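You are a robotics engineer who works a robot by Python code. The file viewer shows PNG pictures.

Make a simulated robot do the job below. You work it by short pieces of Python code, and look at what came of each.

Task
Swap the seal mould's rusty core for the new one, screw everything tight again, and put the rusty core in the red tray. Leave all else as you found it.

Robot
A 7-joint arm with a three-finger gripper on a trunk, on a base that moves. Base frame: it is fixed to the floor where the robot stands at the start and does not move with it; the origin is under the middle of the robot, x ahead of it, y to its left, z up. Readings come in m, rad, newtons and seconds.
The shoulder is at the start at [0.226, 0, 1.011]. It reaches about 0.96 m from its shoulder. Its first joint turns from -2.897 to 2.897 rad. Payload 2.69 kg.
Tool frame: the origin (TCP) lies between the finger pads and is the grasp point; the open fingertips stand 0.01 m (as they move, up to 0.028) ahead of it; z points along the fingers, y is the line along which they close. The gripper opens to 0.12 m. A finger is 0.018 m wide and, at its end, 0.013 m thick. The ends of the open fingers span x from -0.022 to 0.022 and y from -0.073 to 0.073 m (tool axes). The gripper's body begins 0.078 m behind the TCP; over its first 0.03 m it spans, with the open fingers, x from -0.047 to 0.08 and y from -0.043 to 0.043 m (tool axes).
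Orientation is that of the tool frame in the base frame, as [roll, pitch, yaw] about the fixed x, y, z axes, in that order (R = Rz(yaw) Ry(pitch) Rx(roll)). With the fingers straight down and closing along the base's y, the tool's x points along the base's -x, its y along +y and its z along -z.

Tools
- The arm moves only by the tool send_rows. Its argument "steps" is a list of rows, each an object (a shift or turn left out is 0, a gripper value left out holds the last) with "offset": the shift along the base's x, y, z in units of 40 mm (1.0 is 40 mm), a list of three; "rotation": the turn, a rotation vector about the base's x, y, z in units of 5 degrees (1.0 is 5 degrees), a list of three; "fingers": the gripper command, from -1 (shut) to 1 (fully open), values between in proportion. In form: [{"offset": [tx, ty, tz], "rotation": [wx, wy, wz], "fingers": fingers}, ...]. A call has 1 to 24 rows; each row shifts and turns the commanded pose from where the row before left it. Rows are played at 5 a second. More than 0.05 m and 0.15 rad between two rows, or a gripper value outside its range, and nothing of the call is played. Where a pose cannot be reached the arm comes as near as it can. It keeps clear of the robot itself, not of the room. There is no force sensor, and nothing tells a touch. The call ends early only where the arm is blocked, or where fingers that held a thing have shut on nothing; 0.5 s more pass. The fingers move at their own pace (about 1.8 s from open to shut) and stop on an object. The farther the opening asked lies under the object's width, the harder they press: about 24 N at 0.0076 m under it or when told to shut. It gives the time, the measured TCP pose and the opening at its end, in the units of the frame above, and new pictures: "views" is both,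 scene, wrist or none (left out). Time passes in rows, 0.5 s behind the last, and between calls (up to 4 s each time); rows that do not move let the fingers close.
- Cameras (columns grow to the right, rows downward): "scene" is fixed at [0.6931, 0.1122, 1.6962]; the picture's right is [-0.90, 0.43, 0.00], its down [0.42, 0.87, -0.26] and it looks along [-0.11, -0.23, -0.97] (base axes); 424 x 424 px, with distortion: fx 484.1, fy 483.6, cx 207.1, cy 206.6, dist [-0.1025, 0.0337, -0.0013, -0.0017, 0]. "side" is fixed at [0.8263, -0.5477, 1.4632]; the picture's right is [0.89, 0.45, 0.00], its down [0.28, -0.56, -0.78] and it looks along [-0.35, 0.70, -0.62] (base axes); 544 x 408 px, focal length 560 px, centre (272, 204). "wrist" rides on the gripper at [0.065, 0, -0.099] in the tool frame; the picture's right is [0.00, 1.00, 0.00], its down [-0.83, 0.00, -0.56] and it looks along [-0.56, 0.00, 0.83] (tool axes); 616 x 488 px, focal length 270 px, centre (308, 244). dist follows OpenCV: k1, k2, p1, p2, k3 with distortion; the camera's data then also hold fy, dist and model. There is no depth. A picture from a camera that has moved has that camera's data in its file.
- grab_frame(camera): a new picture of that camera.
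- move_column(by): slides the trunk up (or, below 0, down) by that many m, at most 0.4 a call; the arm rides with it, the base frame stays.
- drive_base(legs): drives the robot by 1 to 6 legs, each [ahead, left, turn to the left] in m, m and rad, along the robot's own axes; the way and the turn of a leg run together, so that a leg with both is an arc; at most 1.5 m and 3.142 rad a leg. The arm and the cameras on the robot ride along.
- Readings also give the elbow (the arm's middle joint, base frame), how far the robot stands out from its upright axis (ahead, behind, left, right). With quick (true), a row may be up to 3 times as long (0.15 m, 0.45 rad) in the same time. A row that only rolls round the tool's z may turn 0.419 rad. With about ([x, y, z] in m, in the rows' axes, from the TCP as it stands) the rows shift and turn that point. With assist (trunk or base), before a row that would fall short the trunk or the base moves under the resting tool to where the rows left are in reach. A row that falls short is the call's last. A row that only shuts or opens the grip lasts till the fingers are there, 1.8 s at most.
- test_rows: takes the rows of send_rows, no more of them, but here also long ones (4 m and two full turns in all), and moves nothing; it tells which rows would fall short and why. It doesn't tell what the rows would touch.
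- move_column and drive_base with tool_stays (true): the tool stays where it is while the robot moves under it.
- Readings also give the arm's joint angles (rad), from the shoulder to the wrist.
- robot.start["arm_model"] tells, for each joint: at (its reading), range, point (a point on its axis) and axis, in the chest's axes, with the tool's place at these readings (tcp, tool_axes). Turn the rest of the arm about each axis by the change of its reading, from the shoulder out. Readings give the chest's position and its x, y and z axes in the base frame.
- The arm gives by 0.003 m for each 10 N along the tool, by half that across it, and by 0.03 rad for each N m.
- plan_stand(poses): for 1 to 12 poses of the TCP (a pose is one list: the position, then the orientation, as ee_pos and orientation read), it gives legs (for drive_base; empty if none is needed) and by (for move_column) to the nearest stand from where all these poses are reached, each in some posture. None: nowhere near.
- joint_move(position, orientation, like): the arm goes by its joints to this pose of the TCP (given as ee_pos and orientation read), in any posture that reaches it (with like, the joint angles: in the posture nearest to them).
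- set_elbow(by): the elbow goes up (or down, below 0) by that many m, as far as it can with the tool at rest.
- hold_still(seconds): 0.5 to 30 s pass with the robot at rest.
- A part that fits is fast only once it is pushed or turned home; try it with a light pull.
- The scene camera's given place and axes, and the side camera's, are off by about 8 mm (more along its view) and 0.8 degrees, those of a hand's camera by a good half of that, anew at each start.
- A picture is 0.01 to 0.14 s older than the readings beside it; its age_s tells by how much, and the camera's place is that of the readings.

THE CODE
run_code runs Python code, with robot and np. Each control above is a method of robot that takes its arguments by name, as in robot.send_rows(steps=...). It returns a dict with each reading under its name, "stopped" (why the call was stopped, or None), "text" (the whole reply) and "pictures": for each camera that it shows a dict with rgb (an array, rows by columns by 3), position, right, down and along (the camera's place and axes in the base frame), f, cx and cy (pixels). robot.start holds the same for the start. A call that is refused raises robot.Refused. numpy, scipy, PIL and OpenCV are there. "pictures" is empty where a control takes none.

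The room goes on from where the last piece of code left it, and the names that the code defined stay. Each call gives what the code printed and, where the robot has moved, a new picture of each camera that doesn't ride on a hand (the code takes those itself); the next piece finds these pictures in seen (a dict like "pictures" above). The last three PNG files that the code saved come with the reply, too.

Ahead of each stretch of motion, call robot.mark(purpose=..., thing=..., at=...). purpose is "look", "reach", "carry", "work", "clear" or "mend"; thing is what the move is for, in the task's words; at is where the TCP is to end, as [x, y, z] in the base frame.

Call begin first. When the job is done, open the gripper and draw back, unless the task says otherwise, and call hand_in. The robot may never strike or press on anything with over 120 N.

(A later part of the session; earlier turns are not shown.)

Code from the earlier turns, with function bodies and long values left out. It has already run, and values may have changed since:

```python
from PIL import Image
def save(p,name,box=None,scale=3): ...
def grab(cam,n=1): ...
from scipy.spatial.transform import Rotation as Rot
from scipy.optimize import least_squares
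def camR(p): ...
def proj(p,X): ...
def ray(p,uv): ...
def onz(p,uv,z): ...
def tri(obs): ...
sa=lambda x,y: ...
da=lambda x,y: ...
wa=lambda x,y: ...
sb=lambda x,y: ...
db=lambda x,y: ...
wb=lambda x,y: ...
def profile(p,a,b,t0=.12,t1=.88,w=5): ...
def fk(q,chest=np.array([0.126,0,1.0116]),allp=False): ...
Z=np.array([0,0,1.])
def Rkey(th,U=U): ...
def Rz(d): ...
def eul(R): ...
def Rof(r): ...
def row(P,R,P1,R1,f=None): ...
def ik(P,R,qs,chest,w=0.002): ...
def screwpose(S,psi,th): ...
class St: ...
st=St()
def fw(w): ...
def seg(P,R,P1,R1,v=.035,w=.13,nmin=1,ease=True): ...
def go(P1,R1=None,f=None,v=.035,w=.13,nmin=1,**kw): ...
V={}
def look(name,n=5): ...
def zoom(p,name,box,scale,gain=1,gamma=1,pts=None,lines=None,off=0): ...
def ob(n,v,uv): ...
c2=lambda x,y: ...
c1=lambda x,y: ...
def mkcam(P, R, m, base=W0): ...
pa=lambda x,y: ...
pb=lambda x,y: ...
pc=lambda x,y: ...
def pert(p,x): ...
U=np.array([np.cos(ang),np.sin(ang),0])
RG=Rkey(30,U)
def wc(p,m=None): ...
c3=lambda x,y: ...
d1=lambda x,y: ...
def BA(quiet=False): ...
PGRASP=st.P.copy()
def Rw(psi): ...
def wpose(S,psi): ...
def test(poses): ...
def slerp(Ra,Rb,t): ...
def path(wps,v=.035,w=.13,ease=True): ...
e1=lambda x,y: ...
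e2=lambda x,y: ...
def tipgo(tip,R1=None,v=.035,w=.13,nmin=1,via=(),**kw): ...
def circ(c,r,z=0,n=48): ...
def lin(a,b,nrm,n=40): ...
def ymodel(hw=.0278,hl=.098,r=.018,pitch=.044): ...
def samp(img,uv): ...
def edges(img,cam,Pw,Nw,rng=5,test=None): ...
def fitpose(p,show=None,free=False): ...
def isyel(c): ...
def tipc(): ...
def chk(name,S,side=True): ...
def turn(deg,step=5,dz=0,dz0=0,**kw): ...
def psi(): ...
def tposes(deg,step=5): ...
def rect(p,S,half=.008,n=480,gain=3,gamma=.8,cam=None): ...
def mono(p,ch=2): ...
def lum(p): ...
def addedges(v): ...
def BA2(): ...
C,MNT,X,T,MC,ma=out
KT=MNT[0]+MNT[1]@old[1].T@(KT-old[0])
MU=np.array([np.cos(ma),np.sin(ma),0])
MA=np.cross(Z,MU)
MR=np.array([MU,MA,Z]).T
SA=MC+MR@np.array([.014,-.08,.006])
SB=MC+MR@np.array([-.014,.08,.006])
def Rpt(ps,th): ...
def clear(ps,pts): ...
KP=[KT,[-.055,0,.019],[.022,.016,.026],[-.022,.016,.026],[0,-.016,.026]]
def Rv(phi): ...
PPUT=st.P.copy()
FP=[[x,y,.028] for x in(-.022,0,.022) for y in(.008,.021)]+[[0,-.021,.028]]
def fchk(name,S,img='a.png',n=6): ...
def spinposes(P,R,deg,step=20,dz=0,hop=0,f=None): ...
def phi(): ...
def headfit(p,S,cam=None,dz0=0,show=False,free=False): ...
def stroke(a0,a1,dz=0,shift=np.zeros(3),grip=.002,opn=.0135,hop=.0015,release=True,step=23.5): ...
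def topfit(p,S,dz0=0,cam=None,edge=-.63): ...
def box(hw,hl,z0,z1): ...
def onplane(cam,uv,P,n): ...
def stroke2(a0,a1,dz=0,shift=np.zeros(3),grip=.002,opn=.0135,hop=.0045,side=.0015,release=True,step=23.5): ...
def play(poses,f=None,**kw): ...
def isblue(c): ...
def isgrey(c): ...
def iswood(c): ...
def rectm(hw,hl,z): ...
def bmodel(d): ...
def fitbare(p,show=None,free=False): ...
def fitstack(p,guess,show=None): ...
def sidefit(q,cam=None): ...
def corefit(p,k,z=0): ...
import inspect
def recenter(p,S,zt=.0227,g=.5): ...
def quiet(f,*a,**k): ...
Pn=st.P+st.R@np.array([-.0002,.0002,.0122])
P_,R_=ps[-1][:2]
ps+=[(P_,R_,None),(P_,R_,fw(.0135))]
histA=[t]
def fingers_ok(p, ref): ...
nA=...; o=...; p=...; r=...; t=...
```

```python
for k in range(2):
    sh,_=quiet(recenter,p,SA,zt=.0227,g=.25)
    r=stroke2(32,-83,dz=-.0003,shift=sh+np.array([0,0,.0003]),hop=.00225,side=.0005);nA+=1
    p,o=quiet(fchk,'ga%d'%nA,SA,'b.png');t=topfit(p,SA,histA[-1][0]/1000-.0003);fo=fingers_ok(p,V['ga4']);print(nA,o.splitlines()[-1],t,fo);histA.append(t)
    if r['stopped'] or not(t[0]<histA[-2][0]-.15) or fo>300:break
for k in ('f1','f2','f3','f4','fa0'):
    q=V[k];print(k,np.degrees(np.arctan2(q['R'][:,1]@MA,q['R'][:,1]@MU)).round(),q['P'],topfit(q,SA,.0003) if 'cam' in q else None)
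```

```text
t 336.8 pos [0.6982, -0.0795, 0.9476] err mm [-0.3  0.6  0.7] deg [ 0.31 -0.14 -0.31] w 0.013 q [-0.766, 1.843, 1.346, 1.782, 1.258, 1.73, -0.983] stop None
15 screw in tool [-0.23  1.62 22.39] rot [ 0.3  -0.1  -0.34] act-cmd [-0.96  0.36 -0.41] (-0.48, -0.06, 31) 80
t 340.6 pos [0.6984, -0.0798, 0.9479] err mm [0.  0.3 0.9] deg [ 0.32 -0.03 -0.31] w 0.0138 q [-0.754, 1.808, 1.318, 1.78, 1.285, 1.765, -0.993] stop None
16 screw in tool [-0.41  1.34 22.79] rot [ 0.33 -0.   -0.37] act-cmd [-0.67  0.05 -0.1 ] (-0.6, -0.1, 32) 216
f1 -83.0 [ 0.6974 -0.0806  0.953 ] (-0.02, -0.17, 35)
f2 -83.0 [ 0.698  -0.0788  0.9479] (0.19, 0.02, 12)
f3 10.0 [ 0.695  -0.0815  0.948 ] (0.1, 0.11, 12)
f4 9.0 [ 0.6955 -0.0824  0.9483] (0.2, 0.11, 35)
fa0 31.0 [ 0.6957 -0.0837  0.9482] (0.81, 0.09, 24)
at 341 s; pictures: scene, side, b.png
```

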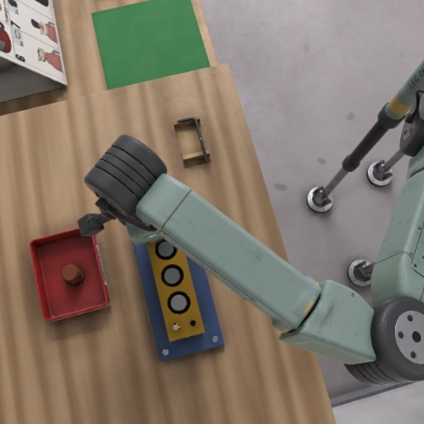

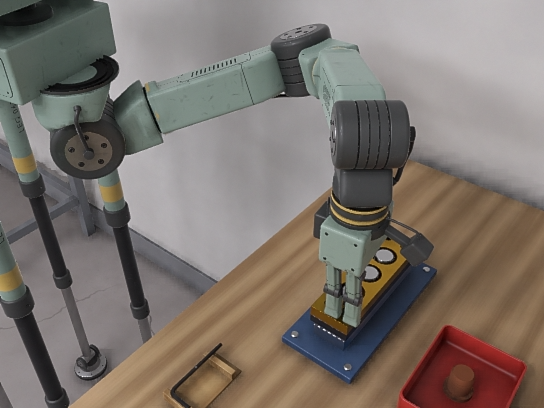

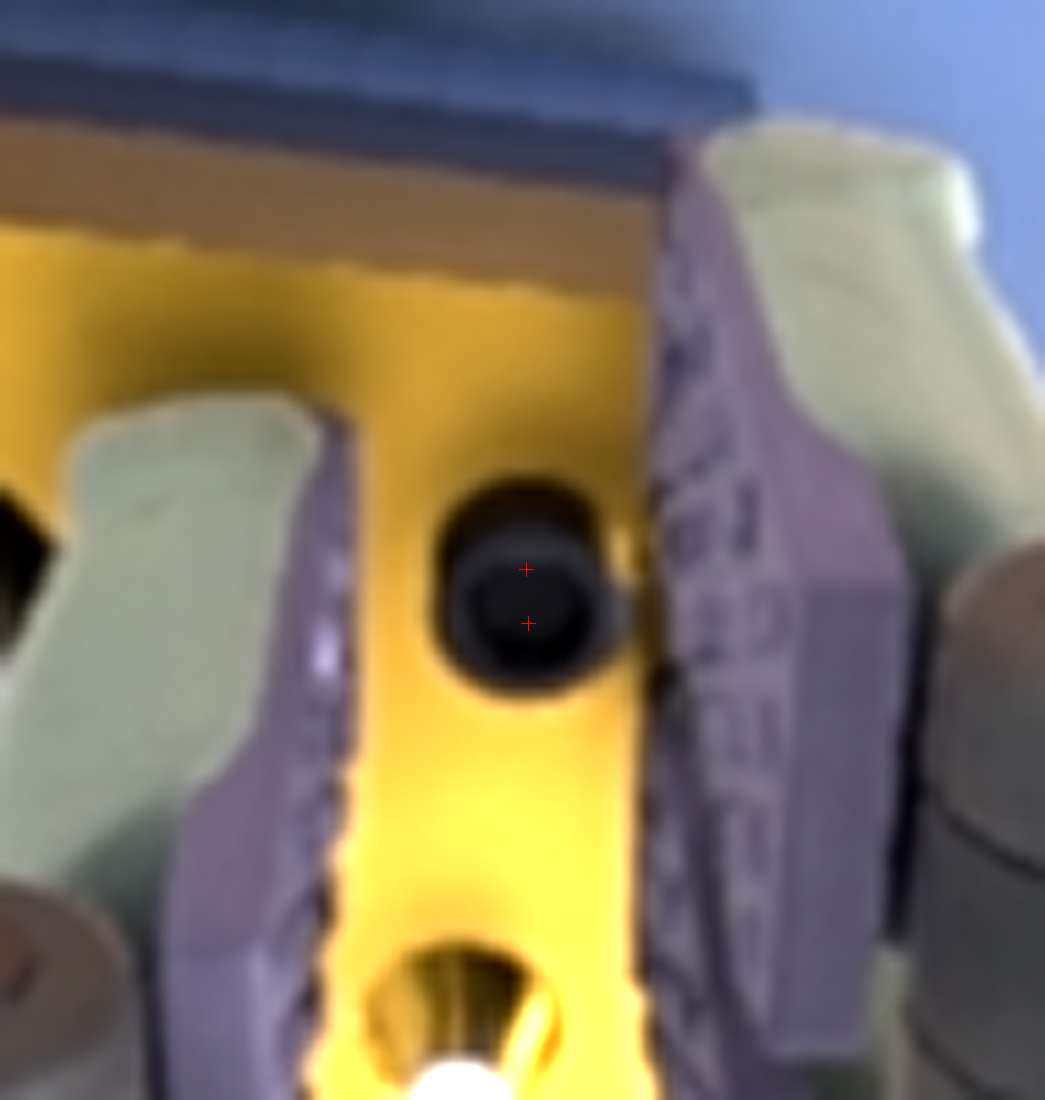

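```python
for k in ('w2','w3','w4','w5','w16','w17','w18'):
    q=V[k];print(k,q['P'],q['Pc'],q['r']['width'],np.degrees(Rot.from_matrix(q['Rc']@RG.T).as_rotvec()).round(1),q['r']['joint angles'] if 'joint angles' in q['r'] else '')
print(PGRASP,PPUT,RG,U)
print({k:np.round(v,4) for k,v in X.items()})
Image.fromarray(np.vstack([np.hstack([V['w3']['rgb'],V['w4']['rgb']]),np.hstack([V['w5']['rgb'],V['w18']['rgb']])])).save('a.png')
print(st.r.keys())
```

```text
w2 [ 0.5177 -0.2132  0.9267] [ 0.5184 -0.2128  0.928 ] 0.0303 [1.  4.9 0.3] [-0.576, 1.93, 1.213, 2.473, 1.503, 1.576, -0.19]
w3 [ 0.5364 -0.2153  0.8873] [ 0.5375 -0.2147  0.8879] 0.0157 [-0. -0. -0.] [-0.567, 1.916, 1.372, 2.529, 1.726, 1.518, -0.251]
w4 [ 0.5367 -0.2147  0.8856] [ 0.5382 -0.2148  0.8866] 0.0056 [0. 0. 0.] [-0.565, 1.915, 1.375, 2.527, 1.73, 1.517, -0.251]
w5 [ 0.6613 -0.0456  0.9716] [ 0.6623 -0.0451  0.9729] 0.0056 [-18.9  43.4  27.2] [-0.948, 1.641, 1.159, 1.801, 1.07, 1.754, 0.204]
w16 [ 0.539  -0.2146  0.894 ] [ 0.5382 -0.2148  0.8946] 0.0056 [0. 0. 0.] [-0.532, 1.866, 1.342, 2.512, 1.723, 1.613, -0.229]
w17 [ 0.5382 -0.215   0.8877] [ 0.5389 -0.2145  0.8869] 0.0056 [ 0.4  2.  -0. ] [-0.553, 1.838, 1.349, 2.51, 1.723, 1.588, -0.218]
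w18 [ 0.5382 -0.2143  0.8863] [ 0.5389 -0.2145  0.8861] 0.016 [ 0.4  2.  -0. ] [-0.552, 1.838, 1.354, 2.512, 1.728, 1.587, -0.22]
[ 0.5382 -0.2148  0.8866] [ 0.5389 -0.2145  0.8861] [[-0.1994 -0.8486  0.49  ]
 [-0.9799  0.1727 -0.0997]
 [ 0.     -0.5    -0.866 ]] [ 0.9799 -0.1994  0.    ]
{'pinA': array([ 0.671 , -0.0756,  0.9266]), 'pinB': array([0.7289, 0.0755, 0.9265]), 'core1': array([ 0.691 , -0.043 ,  0.9195]), 'core2': array([0.6998, 0.    , 0.9195]), 'core3': array([0.7088, 0.0431, 0.9195]), 'y1': array([ 0.7072, -0.1017,  0.9181]), 'y2': array([ 0.6527, -0.0904,  0.918 ]), 'y3': array([0.6926, 0.1017, 0.9181]), 'y4': array([0.7472, 0.0902, 0.9181]), 'b1': array([ 0.718 , -0.1182,  0.8643]), 'b2': array([ 0.6358, -0.1012,  0.8643]), 'b4': array([0.7638, 0.1012, 0.8644]), 'c1': array([ 0.7277, -0.1327,  0.8605]), 'c2': array([ 0.6205, -0.1109,  0.8601]), 'c4': array([0.7785, 0.1112, 0.8603]), 'klong': array([ 0.5584, -0.1627,  0.8697]), 'kshort': array([ 0.573 , -0.2601,  0.8697]), 'kdot': array([ 0.549 , -0.2094,  0.8717]), 'newtop': array([ 0.6463, -0.2594,  0.8872]), 'r1': array([ 0.5937, -0.1883,  0.8662]), 'r2': array([ 0.5966, -0.1774,  0.853 ]), 'r3': array([ 0.5454, -0.1782,  0.8662]), 'r4': array([ 0.5293, -0.2553,  0.8662]), 'r5': array([ 0.578 , -0.2656,  0.8662]), 'r6': array([ 0.5309, -0.2478,  0.8662]), 'r7': array([ 0.5434, -0.1861,  0.8662]), 'r8': array([ 0.53  , -0.2552,  0.8508]), 'lab1': array([ 0.7991, -0.1091,  0.8759]), 'lab2': array([ 0.7916, -0.1119,  0.8609]), 'c1b': array([ 0.7277, -0.132 ,  0.8509])}
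dict_keys(['stopped', 'text', 'time_s', 'ee_pos', 'orientation', 'width', 'joint angles', 'elbow', "joints allow a turn about the tool's z of", 'trunk travel left (down, up)', 'robot x, y, heading', 'stands out', 'chest position', 'chest axes', 'pictures'])
at 341 s; pictures: a.png
```

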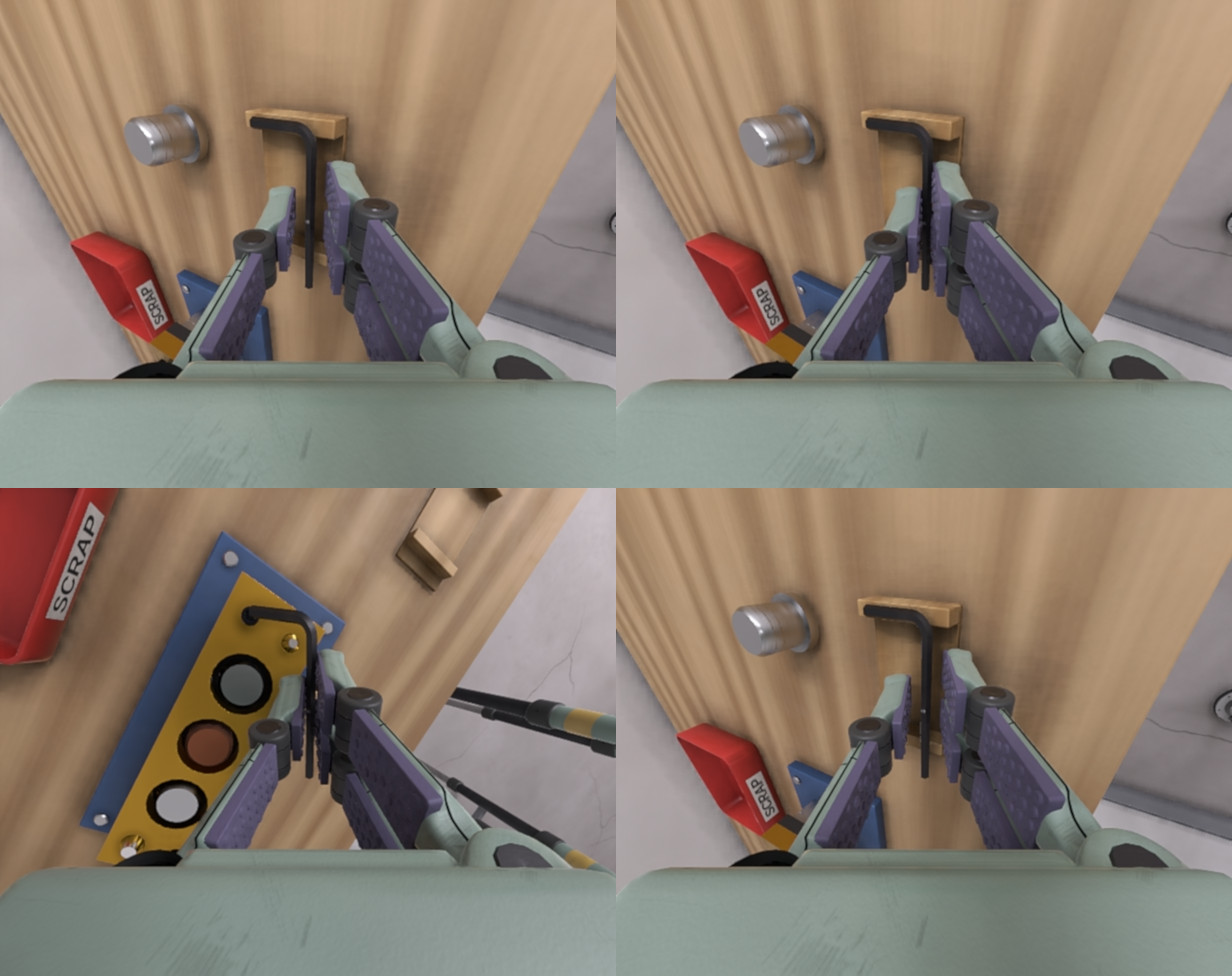

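```python
wps=[(st.P+Z*.022,st.R),(PGRASP-RG[:,2]*.075,RG),(PGRASP-RG[:,2]*.02,RG)]
ps=path(wps,.035,.13)
print(len(ps),test(ps),clear(ps[1:],FP))
robot.mark(purpose='reach',thing='hex key',at=PGRASP.tolist())
r=play(ps,fw(.018))
p=look('k0',8)
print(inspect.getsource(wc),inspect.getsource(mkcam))
KPTS=np.array([KT,[.0376,0,.0203],[-.0544,0,.0203]])
KW=V['w4']['P']+KPTS@V['w4']['R'].T
cam=mkcam(p['P'],p['R'],MNT)
zoom(p,'a.png',(215,65,365,300),5,gain=1.5,pts=np.vstack([proj(cam,KW),proj(cam,[X[k] for k in ('r3','r4','r5','r6')])]))
```

```text
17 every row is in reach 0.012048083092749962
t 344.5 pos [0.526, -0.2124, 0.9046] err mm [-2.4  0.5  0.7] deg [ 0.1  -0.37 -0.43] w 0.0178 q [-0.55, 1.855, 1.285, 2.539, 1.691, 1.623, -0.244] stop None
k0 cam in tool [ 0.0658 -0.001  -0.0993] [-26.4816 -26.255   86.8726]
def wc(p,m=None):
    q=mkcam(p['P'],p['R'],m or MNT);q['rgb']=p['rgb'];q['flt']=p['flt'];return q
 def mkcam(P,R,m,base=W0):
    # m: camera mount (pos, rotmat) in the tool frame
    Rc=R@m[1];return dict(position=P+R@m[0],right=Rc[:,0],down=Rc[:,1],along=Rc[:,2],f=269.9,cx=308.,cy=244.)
at 344 s; pictures: scene, side, a.png
```

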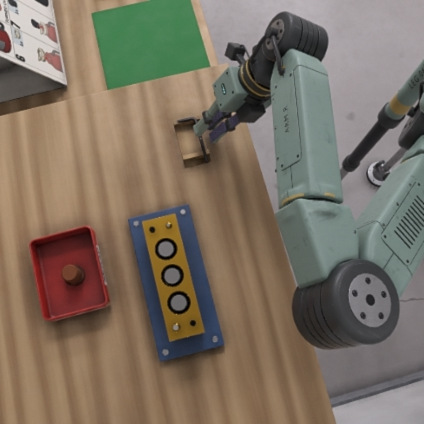

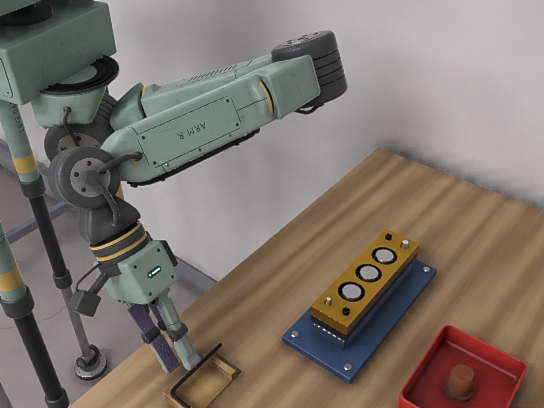

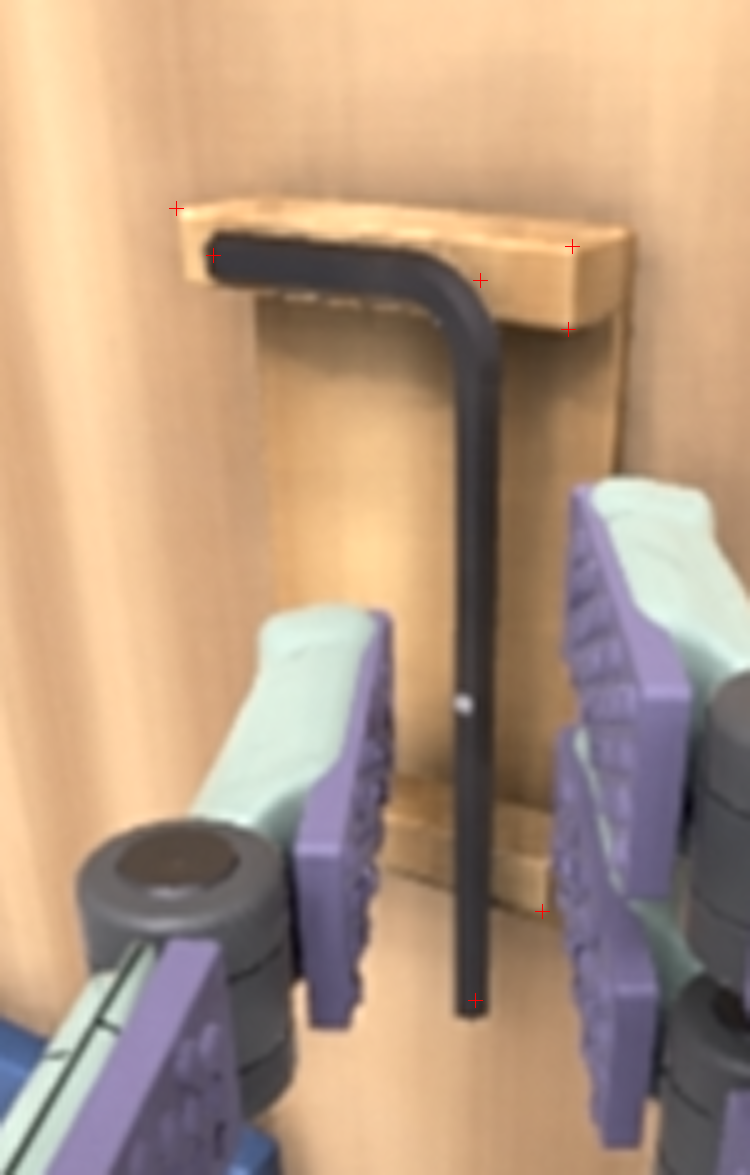

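```python
Pn=PGRASP+np.array([.0003,0,-.0002])
r=play([(st.P+(Pn-st.P)*.6,RG,None),(Pn,RG,None),(Pn,RG,None),(Pn,RG,-1)])
p=look('k1',8)
k=mkcam(np.zeros(3),np.eye(3),MNT)
Image.fromarray(np.hstack([zoom(q,None,(225,95,345,300),6,gain=1.7,pts=proj(k,KPTS)) for q in (V['w4'],p)])).save('a.png')
```

```text
t 345.9 pos [0.5371, -0.2137, 0.8871] err mm [-1.4  1.2  0.7] deg [-0.15 -0.14 -0.26] w 0.0056 q [-0.552, 1.836, 1.351, 2.532, 1.756, 1.597, -0.236] stop None
k1 cam in tool [ 0.0659  0.0006 -0.1007] [-26.4832 -26.4917  86.9417]
at 346 s; pictures: scene, side, a.png
```

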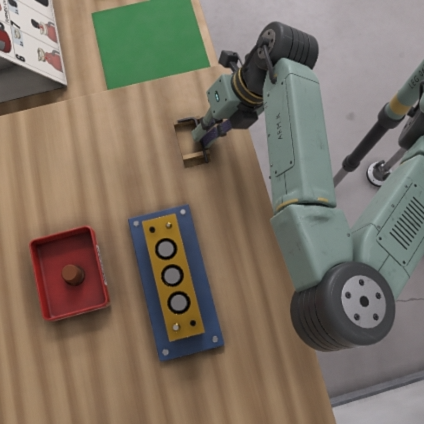

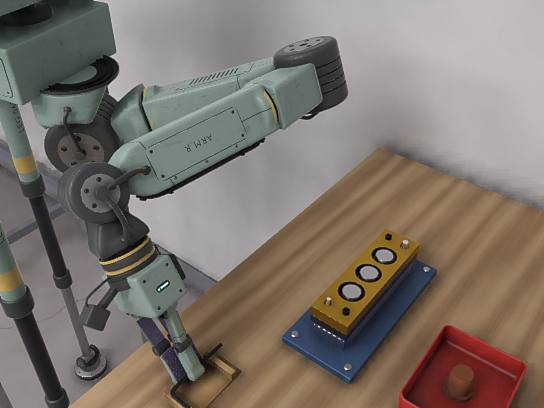

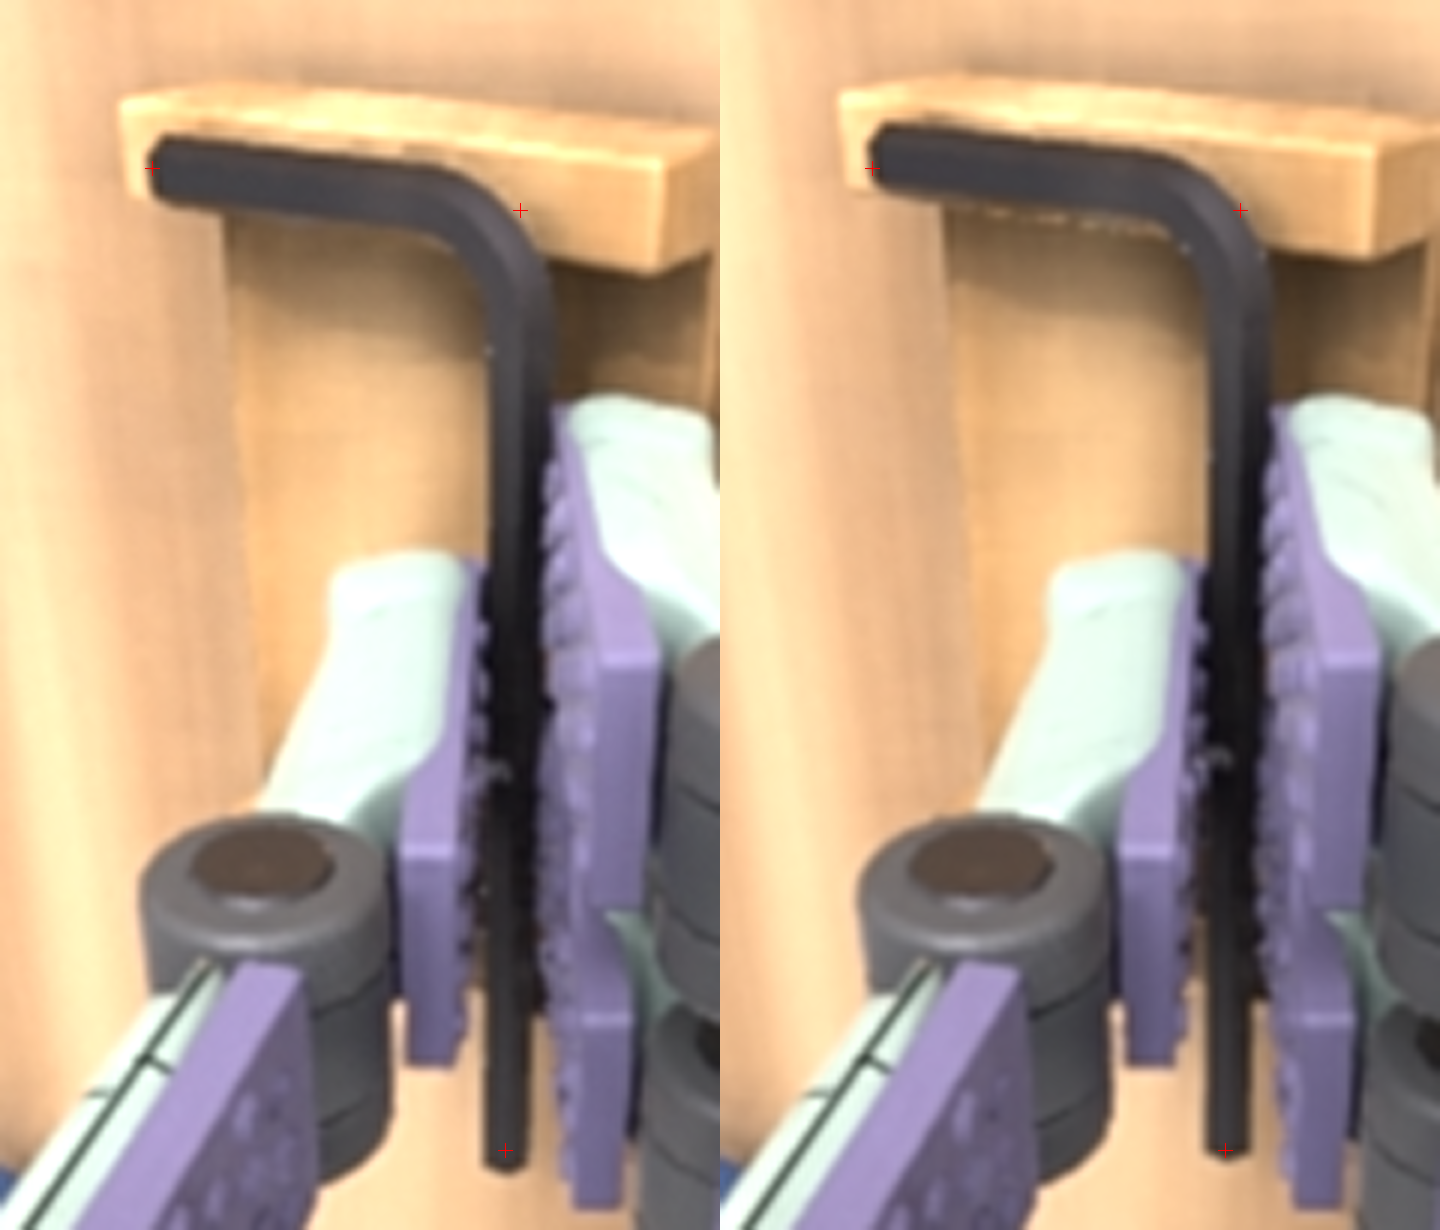

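```python
def reg(a,b,box):
    x0,y0,x1,y1=box
    def m(q):
        l=q['flt']@[.299,.587,.114];return np.clip((l-45)/60,0,1).astype(np.float32)
    A_,B_=m(a),m(b);vv,uu=np.mgrid[y0:y1,x0:x1].astype(np.float32)
    from scipy.ndimage import map_coordinates as mc
    return least_squares(lambda d:(mc(B_,[vv+d[1],uu+d[0]],order=1)-A_[y0:y1,x0:x1]).ravel(),[-.3,-1.5],diff_step=1e-2).x
d1=reg(V['w4'],p,(247,115,262,128));d2=reg(V['w4'],p,(296,122,318,150));d3=reg(V['w4'],p,(303,282,316,296));print(d1,d2,d3)
Q=np.array([KT,[.035,-.002,.0213],[-.0544,0,.0203]]);D=np.array([d1,d2,d3])
def mv(x,Q):
    c=np.array([0,0,.0203]);return (Q-c)@Rot.from_rotvec(x[3:]).as_matrix().T+c+x[:3]
s=least_squares(lambda x:np.r_[((proj(k,mv(x,Q))-proj(k,Q))-D).ravel()/.15,x[1]/.0002,x[3:]/.005],np.zeros(6),x_scale=1e-3)
print(s.x[:3]*1000,np.degrees(s.x[3:]),s.fun,mv(s.x,Q))
# how the key sat in the hand later in the first round
Image.fromarray(np.vstack([np.hstack([zoom(V[q],None,(235,105,325,160),6,gain=2,pts=proj(k,KPTS)) for q in row_]) for row_ in (('w4','w5','w6'),('w7','w8','w9'),('w10','w11','w12'),('w14','w15','w16'))])).save('a.png')
for q in ('w5','w6','w7','w8','w9','w10','w11','w12','w13_0','w13_1','w14','w15'):
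    v=V[q];(Pf,Rf),_=quiet(fitpose,v);tp=Pf+Rf@KT;S=SA if tp[1]<0 else SB
    print(q,round(np.degrees(Rot.from_matrix(v['Rc']@Rw(90).T).as_rotvec()[2])+90,1),((tp-S)@MR*1000).round(2),((v['Pc']+v['Rc']@KT-S)@MR*1000).round(2),np.degrees(Rot.from_matrix(Rf@v['Rc'].T).as_rotvec()).round(2),v['r']['width'])
```

```text
[ 0.0582 -2.3085] [ 0.4389 -2.2225] [ 0.2404 -2.1226]
[0.8665 0.1446 0.6507] [0.1749 0.3289 0.0164] [ 0.5078  0.1978 -0.565  -0.3795 -0.2048  0.2753  0.7228  0.6105  1.148   0.0571] [[ 0.0387 -0.0293  0.0359]
 [ 0.0359 -0.0018  0.0217]
 [-0.0535  0.0001  0.0213]]
w5 44.0 [ 1.2   0.05 16.66] [ 1.5   0.77 18.01] [-0.33 -0.06 -0.15] 0.0056
w6 89.8 [0.29 0.77 4.29] [0.74 1.46 4.66] [-0.2  -0.19 -0.18] 0.0056
w7 89.8 [ 0.26  0.61 -4.14] [ 0.44  1.16 -3.34] [ 0.11  0.11 -0.16] 0.0056
w8 114.8 [ 0.04  0.61 -3.95] [-0.23  1.06 -3.94] [-0.08 -0.34 -0.06] 0.0056
w9 154.8 [-1.22  0.68 -3.81] [-1.04  0.35 -3.94] [ 0.24 -0.18  0.24] 0.0056
w10 154.8 [-0.78 -0.48  9.5 ] [-1.04  0.35 10.06] [0.15 0.13 0.06] 0.0056
w11 89.8 [ 0.59 -0.29  7.64] [0.41 0.45 8.56] [-0.06  0.01 -0.02] 0.0053
w12 89.8 [-0.17  0.33 -4.19] [ 0.21  0.85 -3.24] [ 0.11 -0.04  0.14] 0.0053
w13_0 97.8 [-0.06 -0.   -4.22] [-0.01  0.85 -3.24] [0.01 0.04 0.21] 0.0053
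w13_1 105.8 [-0.12  0.29 -3.95] [-0.23  0.81 -3.24] [-0.02 -0.1   0.15] 0.0053
w14 184.8 [-1.04 -0.16 -3.61] [-1.46 -0.75 -3.54] [-0.04  0.46 -1.54] 0.0056
w15 184.8 [ 0.32 -1.3   9.83] [-1.46 -0.75 10.46] [-0.26  0.48 -1.85] 0.0056
at 346 s; pictures: a.png
```

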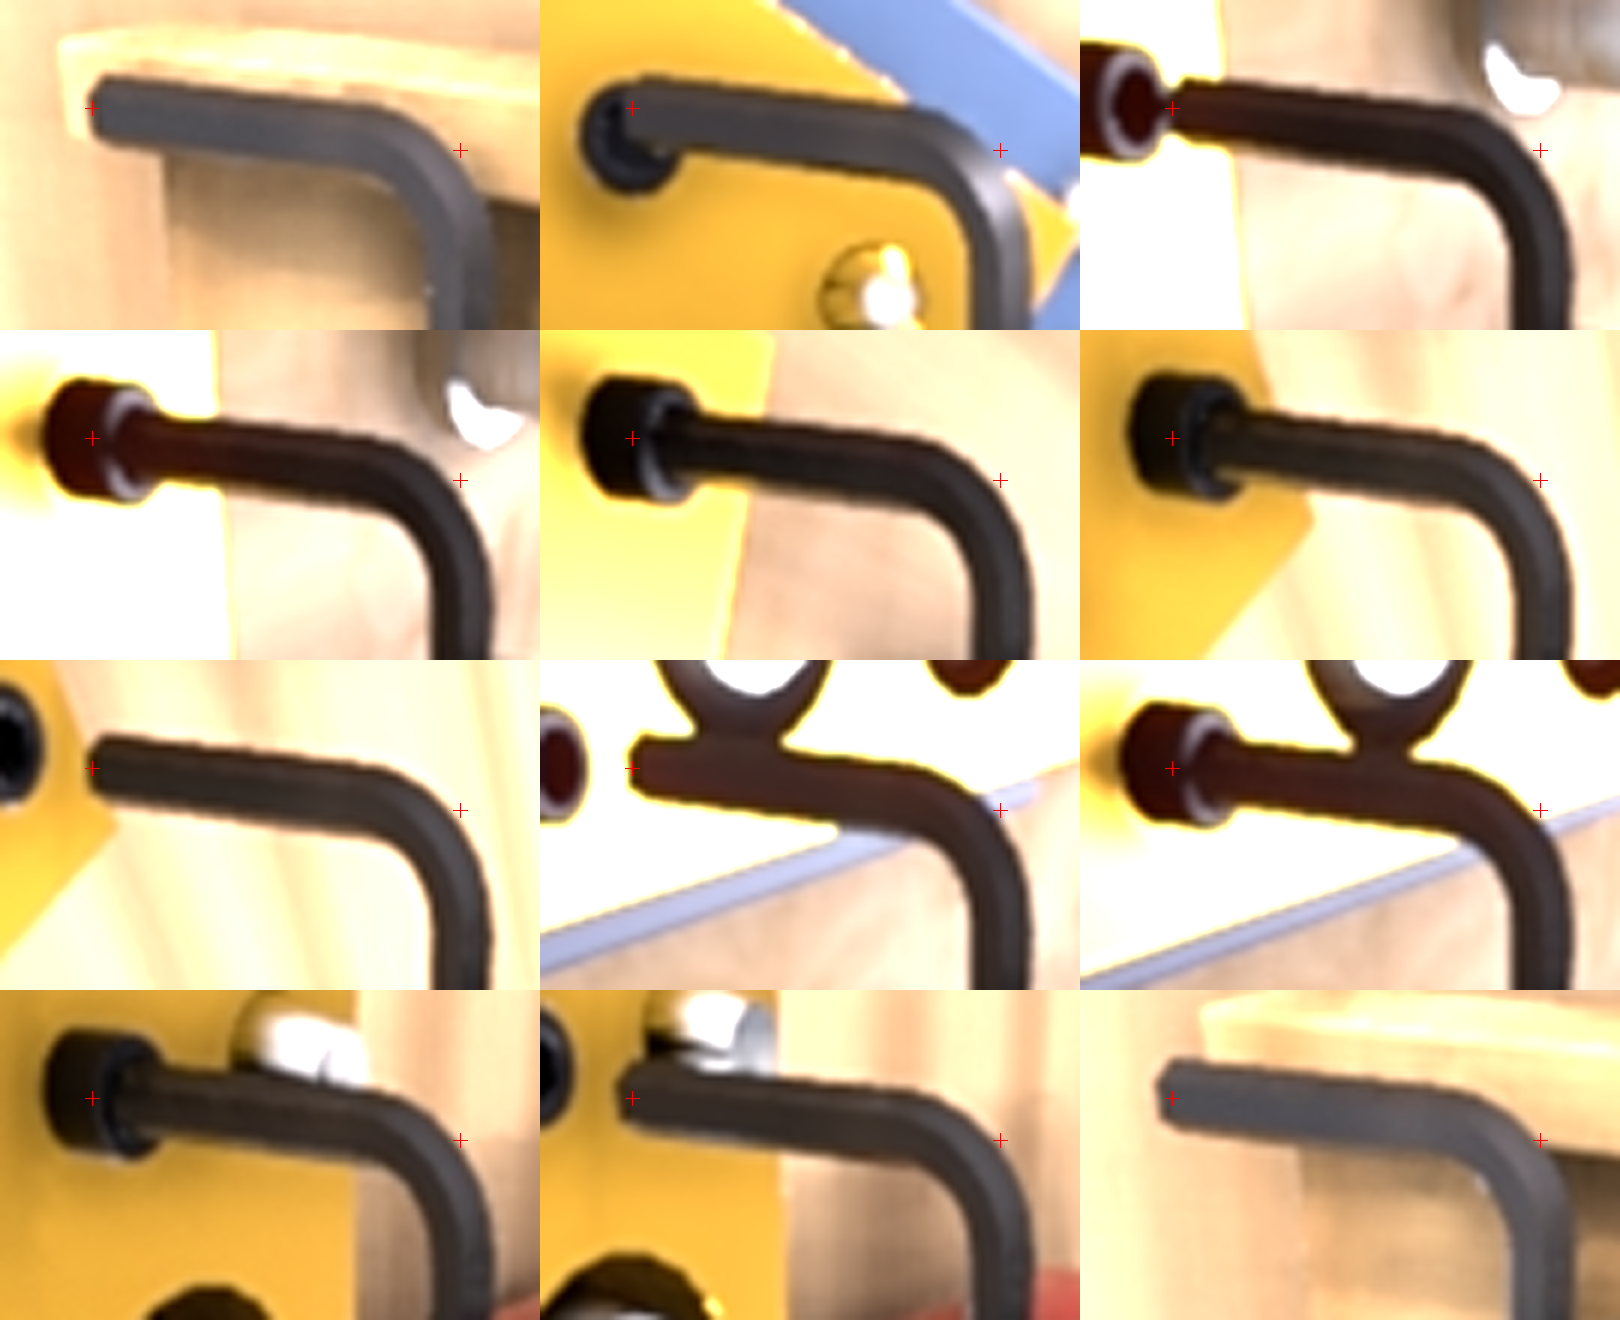

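```python
KT0=KT.copy();KT=np.array([.0386,-.0293,.0361])
R3=Rpt(125,-42);P3=SA+Z*.03-R3@KT
P4,R4=wpose(SA+Z*.010,150)
wps=[(st.P+[.005,0,.03],RG),(PGRASP+[.035,.03,.08],Rpt(25,18)),([.635,-.105,.99],Rpt(80,-12)),(P3,R3),(P4,R4)]
print(P3,P4)
ps=path(wps,.035,.14);print(len(ps),[round(clear([q],list(KP)+list(FP))*1000) for q in ps])
print(test(ps[::2]+[ps[-1]]))
```

```text
[ 0.6608 -0.0944  1.0005] [ 0.6592 -0.0991  0.9775]
24 [18, 39, 54, 69, 83, 86, 89, 93, 96, 97, 97, 98, 22, 23, 24, 25, 26, 26, 27, 25, 20, 15, 10, 7]
every row is in reach
at 346 s; pictures: scene, side
```

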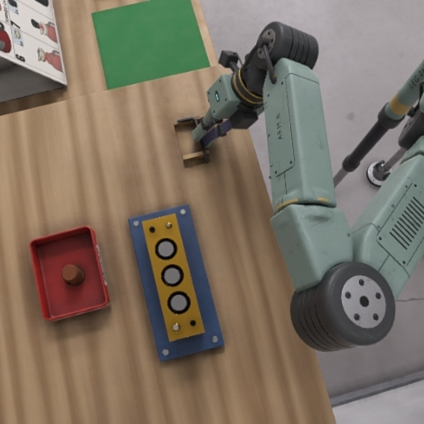

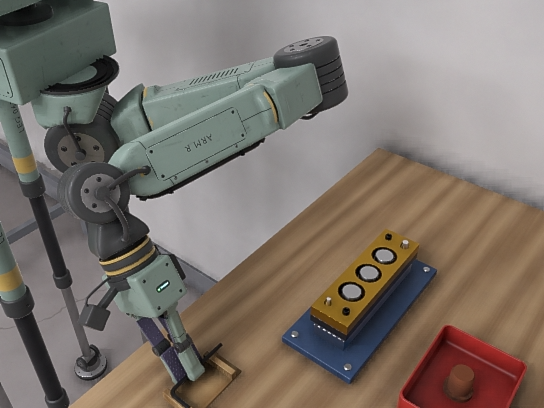

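```python
robot.mark(purpose='carry',thing='hex key',at=P4.tolist())
r=play(ps)
p=chk('k2',SA);p=look('k2',30);fitpose(p)
Image.fromarray(np.hstack([rect(lum(p),SA,gain=4),rect(lum(V['w10']),SA,gain=4),rect(lum(V['w15']),SB,gain=4)])).save('b.png')
```

```text
t 351.2 pos [0.6583, -0.0995, 0.9787] err mm [-0.9 -0.4  1.2] deg [ 0.32 -0.16 -0.08] w 0.0056 q [-1.339, 1.485, 1.236, 2.501, 1.854, 0.904, -2.131] stop None
k2 cam in tool [ 0.066  -0.0013 -0.1   ] [-26.6675 -26.3274  86.9648]
fit n 79 rms px 0.16 dP mm [ 0.08  0.99 -0.65] dR deg [-0.02 -0.   -0.  ] dims [ 0.   -0.01  0.07]
tip-S (u,a,z) mm [-0.7646  0.5877 10.7192] cmd [0.0123 0.0205 9.9755] rot err deg [ 0.3  -0.16 -0.09]
k2 cam in tool [ 0.066  -0.0013 -0.1   ] [-26.6675 -26.3274  86.9648]
fit n 80 rms px 0.16 dP mm [ 0.08  0.99 -0.65] dR deg [-0.02 -0.   -0.  ] dims [ 0.   -0.01  0.07]
at 351 s; pictures: scene, side, a.png, b.png
```

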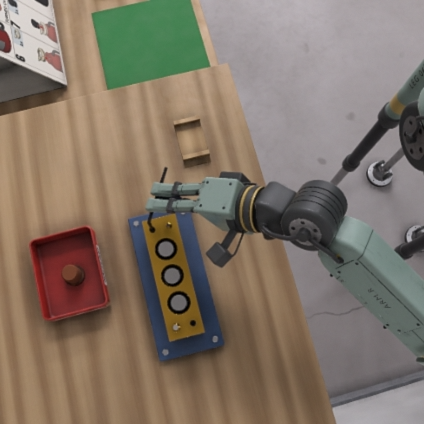

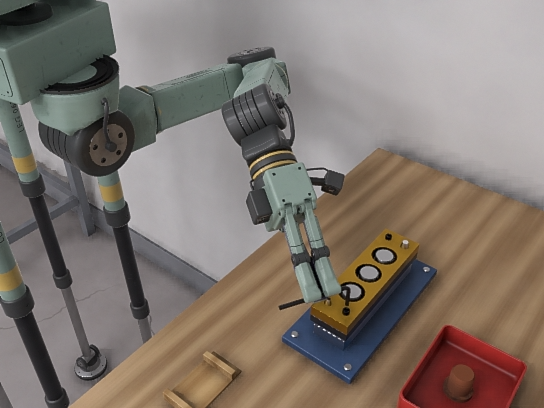

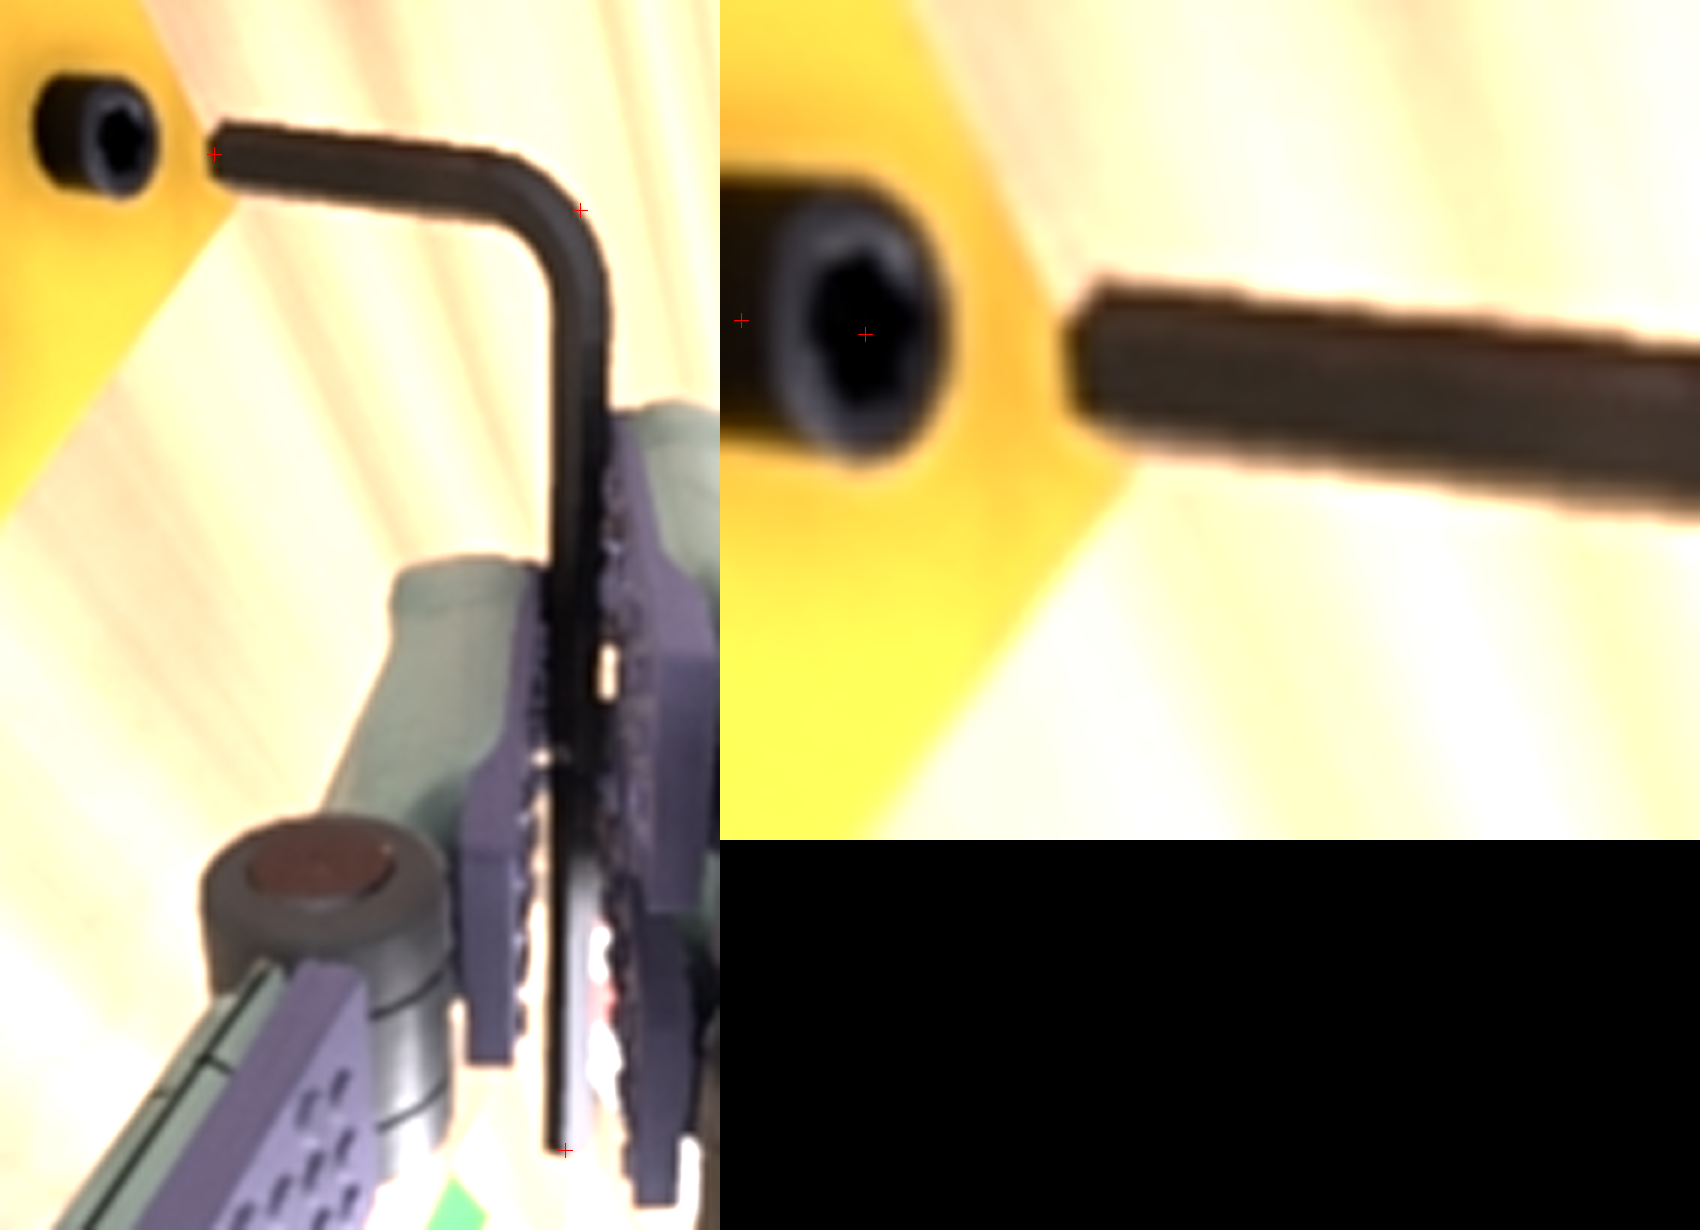

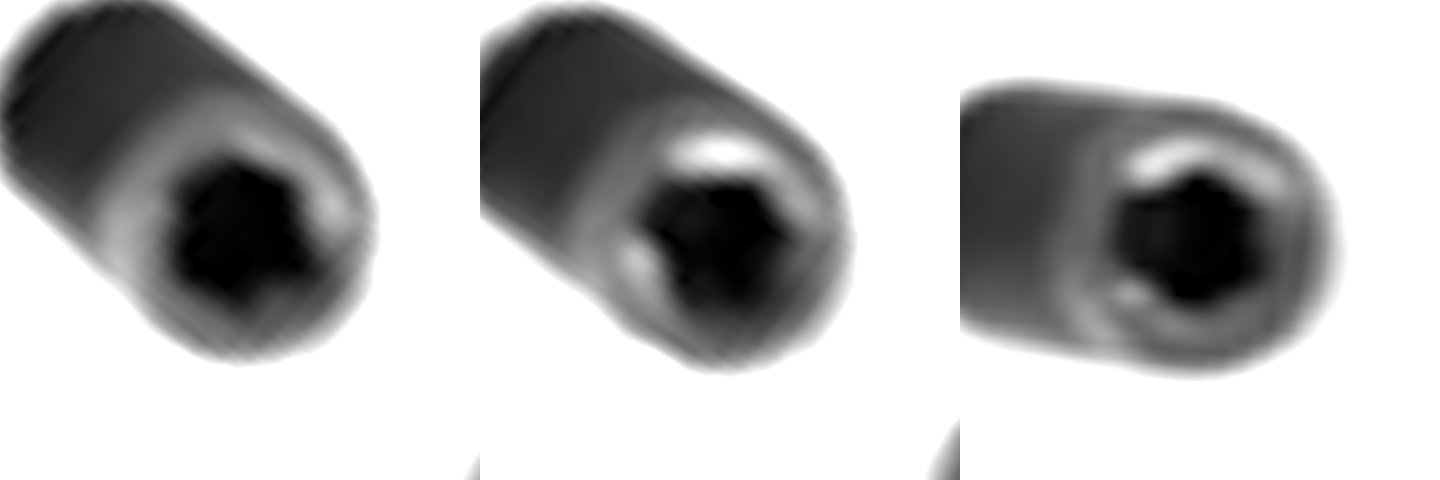

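```python
def hexang(p,S,dz=0):
    l=p['flt']@[.299,.587,.114];from scipy.ndimage import map_coordinates as mc
    t=np.linspace(0,2*np.pi,120,endpoint=False);rr=np.linspace(0,.004,41);c=np.zeros(2)
    for it in range(4):
        Pw=S+Z*dz+(c[0]+rr[None,:,None]*np.cos(t)[:,None,None])*MU+(c[1]+rr[None,:,None]*np.sin(t)[:,None,None])*MA
        uv=proj(p['cam'],Pw.reshape(-1,3))-.5;v=mc(l,[uv[:,1],uv[:,0]],order=3).reshape(120,41)
        lo=np.percentile(v[:,:15],50);hi=np.percentile(v[:,33:39],35);w=np.clip((hi-v)/(hi-lo),0,1)
        rad=np.clip((w[:,:37]-.25)*2,0,1).sum(1)*.0001;c+=np.array([(rad*np.cos(t)).mean(),(rad*np.sin(t)).mean()])*2
    h=(rad*np.exp(6j*t)).mean()*2;h2=(-v[:,22:33].mean(1)*np.exp(6j*t)).mean()*2
    return dict(ang=round(np.degrees(np.angle(h))/6%60,1),amp=round(abs(h)*1000,2),ang2=round(np.degrees(np.angle(h2))/6%60,1),amp2=round(abs(h2),2),c=(c*1000).round(2),r=round(rad.mean()*1000,2))
print(hexang(p,SA));print(hexang(V['w10'],SA));print(hexang(V['w15'],SB));print(hexang(V['w6'],SA));print(hexang(V['w11'],SB))
for q in ('ga13','ga14','ga15','ga16'):print(q,hexang(V[q],SA))
for q in ('gb12','gb13','gb14','fb0'):print(q,hexang(V[q],SB))
```

```text
{'ang': np.float64(31.8), 'amp': np.float64(0.09), 'ang2': np.float64(38.3), 'amp2': np.float64(1.55), 'c': array([0.05, 0.01]), 'r': np.float64(2.63)}
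{'ang': np.float64(20.4), 'amp': np.float64(0.04), 'ang2': np.float64(57.3), 'amp2': np.float64(0.86), 'c': array([ 0.1 , -0.36]), 'r': np.float64(2.55)}
{'ang': np.float64(29.3), 'amp': np.float64(0.07), 'ang2': np.float64(21.5), 'amp2': np.float64(2.44), 'c': array([-0.2 , -0.08]), 'r': np.float64(2.37)}
{'ang': np.float64(20.4), 'amp': np.float64(0.15), 'ang2': np.float64(20.0), 'amp2': np.float64(3.7), 'c': array([-0.05,  0.11]), 'r': np.float64(2.93)}
{'ang': np.float64(42.5), 'amp': np.float64(0.02), 'ang2': np.float64(43.0), 'amp2': np.float64(0.92), 'c': array([ 0.01, -0.03]), 'r': np.float64(2.89)}
ga13 {'ang': np.float64(37.8), 'amp': np.float64(0.05), 'ang2': np.float64(40.9), 'amp2': np.float64(0.52), 'c': array([-0.08, -0.06]), 'r': np.float64(3.12)}
ga14 {'ang': np.float64(5.5), 'amp': np.float64(0.04), 'ang2': np.float64(3.5), 'amp2': np.float64(0.75), 'c': array([ 0.13, -0.21]), 'r': np.float64(3.13)}
ga15 {'ang': np.float64(43.4), 'amp': np.float64(0.05), 'ang2': np.float64(48.6), 'amp2': np.float64(0.75), 'c': array([ 0.2 , -0.15]), 'r': np.float64(3.15)}
ga16 {'ang': np.float64(49.4), 'amp': np.float64(0.02), 'ang2': np.float64(41.8), 'amp2': np.float64(0.34), 'c': array([ 0.15, -0.06]), 'r': np.float64(3.12)}
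gb12 {'ang': np.float64(15.8), 'amp': np.float64(0.03), 'ang2': np.float64(17.7), 'amp2': np.float64(0.79), 'c': array([ 0.19, -0.1 ]), 'r': np.float64(2.98)}
gb13 {'ang': np.float64(34.7), 'amp': np.float64(0.05), 'ang2': np.float64(19.3), 'amp2': np.float64(0.77), 'c': array([-0.18, -0.02]), 'r': np.float64(2.95)}
gb14 {'ang': np.float64(40.1), 'amp': np.float64(0.1), 'ang2': np.float64(51.3), 'amp2': np.float64(0.32), 'c': array([0.01, 0.08]), 'r': np.float64(2.76)}
fb0 {'ang': np.float64(49.8), 'amp': np.float64(0.14), 'ang2': np.float64(53.5), 'amp2': np.float64(1.07), 'c': array([-0.44, -0.02]), 'r': np.float64(2.85)}
at 351 s; pictures: none, as the robot has not moved
```

```python
tip=SA+MR@np.array([.0007,-.0003,.002])
robot.mark(purpose='work',thing='first screw',at=(SA-Z*.004-Rw(90)@KT).tolist())
r=tipgo(tip,Rw(125))
p=chk('k3',SA);p=look('k3',30);fitpose(p);print(hexang(p,SA))
Image.fromarray(np.hstack([rect(lum(p),SA,gain=4),rect(lum(V['k2']),SA,gain=4)])).save('b.png')
```

```text
t 352.7 pos [0.6549, -0.0823, 0.9696] err mm [-0.9 -0.5  0.1] deg [ 0.44 -0.06 -0.12] w 0.0056 q [-1.342, 1.34, 1.216, 2.258, 1.243, 0.984, -1.264] stop None
k3 cam in tool [ 0.0654 -0.001  -0.0993] [-26.5324 -26.436   86.8949]
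fit n 116 rms px 0.21 dP mm [0.05 0.88 0.52] dR deg [ 0.03 -0.06 -0.01] dims [-0.02  0.01  0.12]
tip-S (u,a,z) mm [-0.1466  0.1408  2.6844] cmd [ 0.6938 -0.2919  1.9755] rot err deg [ 0.47 -0.12 -0.14]
k3 cam in tool [ 0.0654 -0.001  -0.0993] [-26.5324 -26.436   86.8949]
fit n 116 rms px 0.21 dP mm [0.05 0.88 0.52] dR deg [ 0.03 -0.06 -0.01] dims [-0.02  0.01  0.12]
{'ang': np.float64(31.4), 'amp': np.float64(0.06), 'ang2': np.float64(27.6), 'amp2': np.float64(0.87), 'c': array([-0.01,  0.28]), 'r': np.float64(2.65)}
at 353 s; pictures: scene, side, a.png, b.png
```

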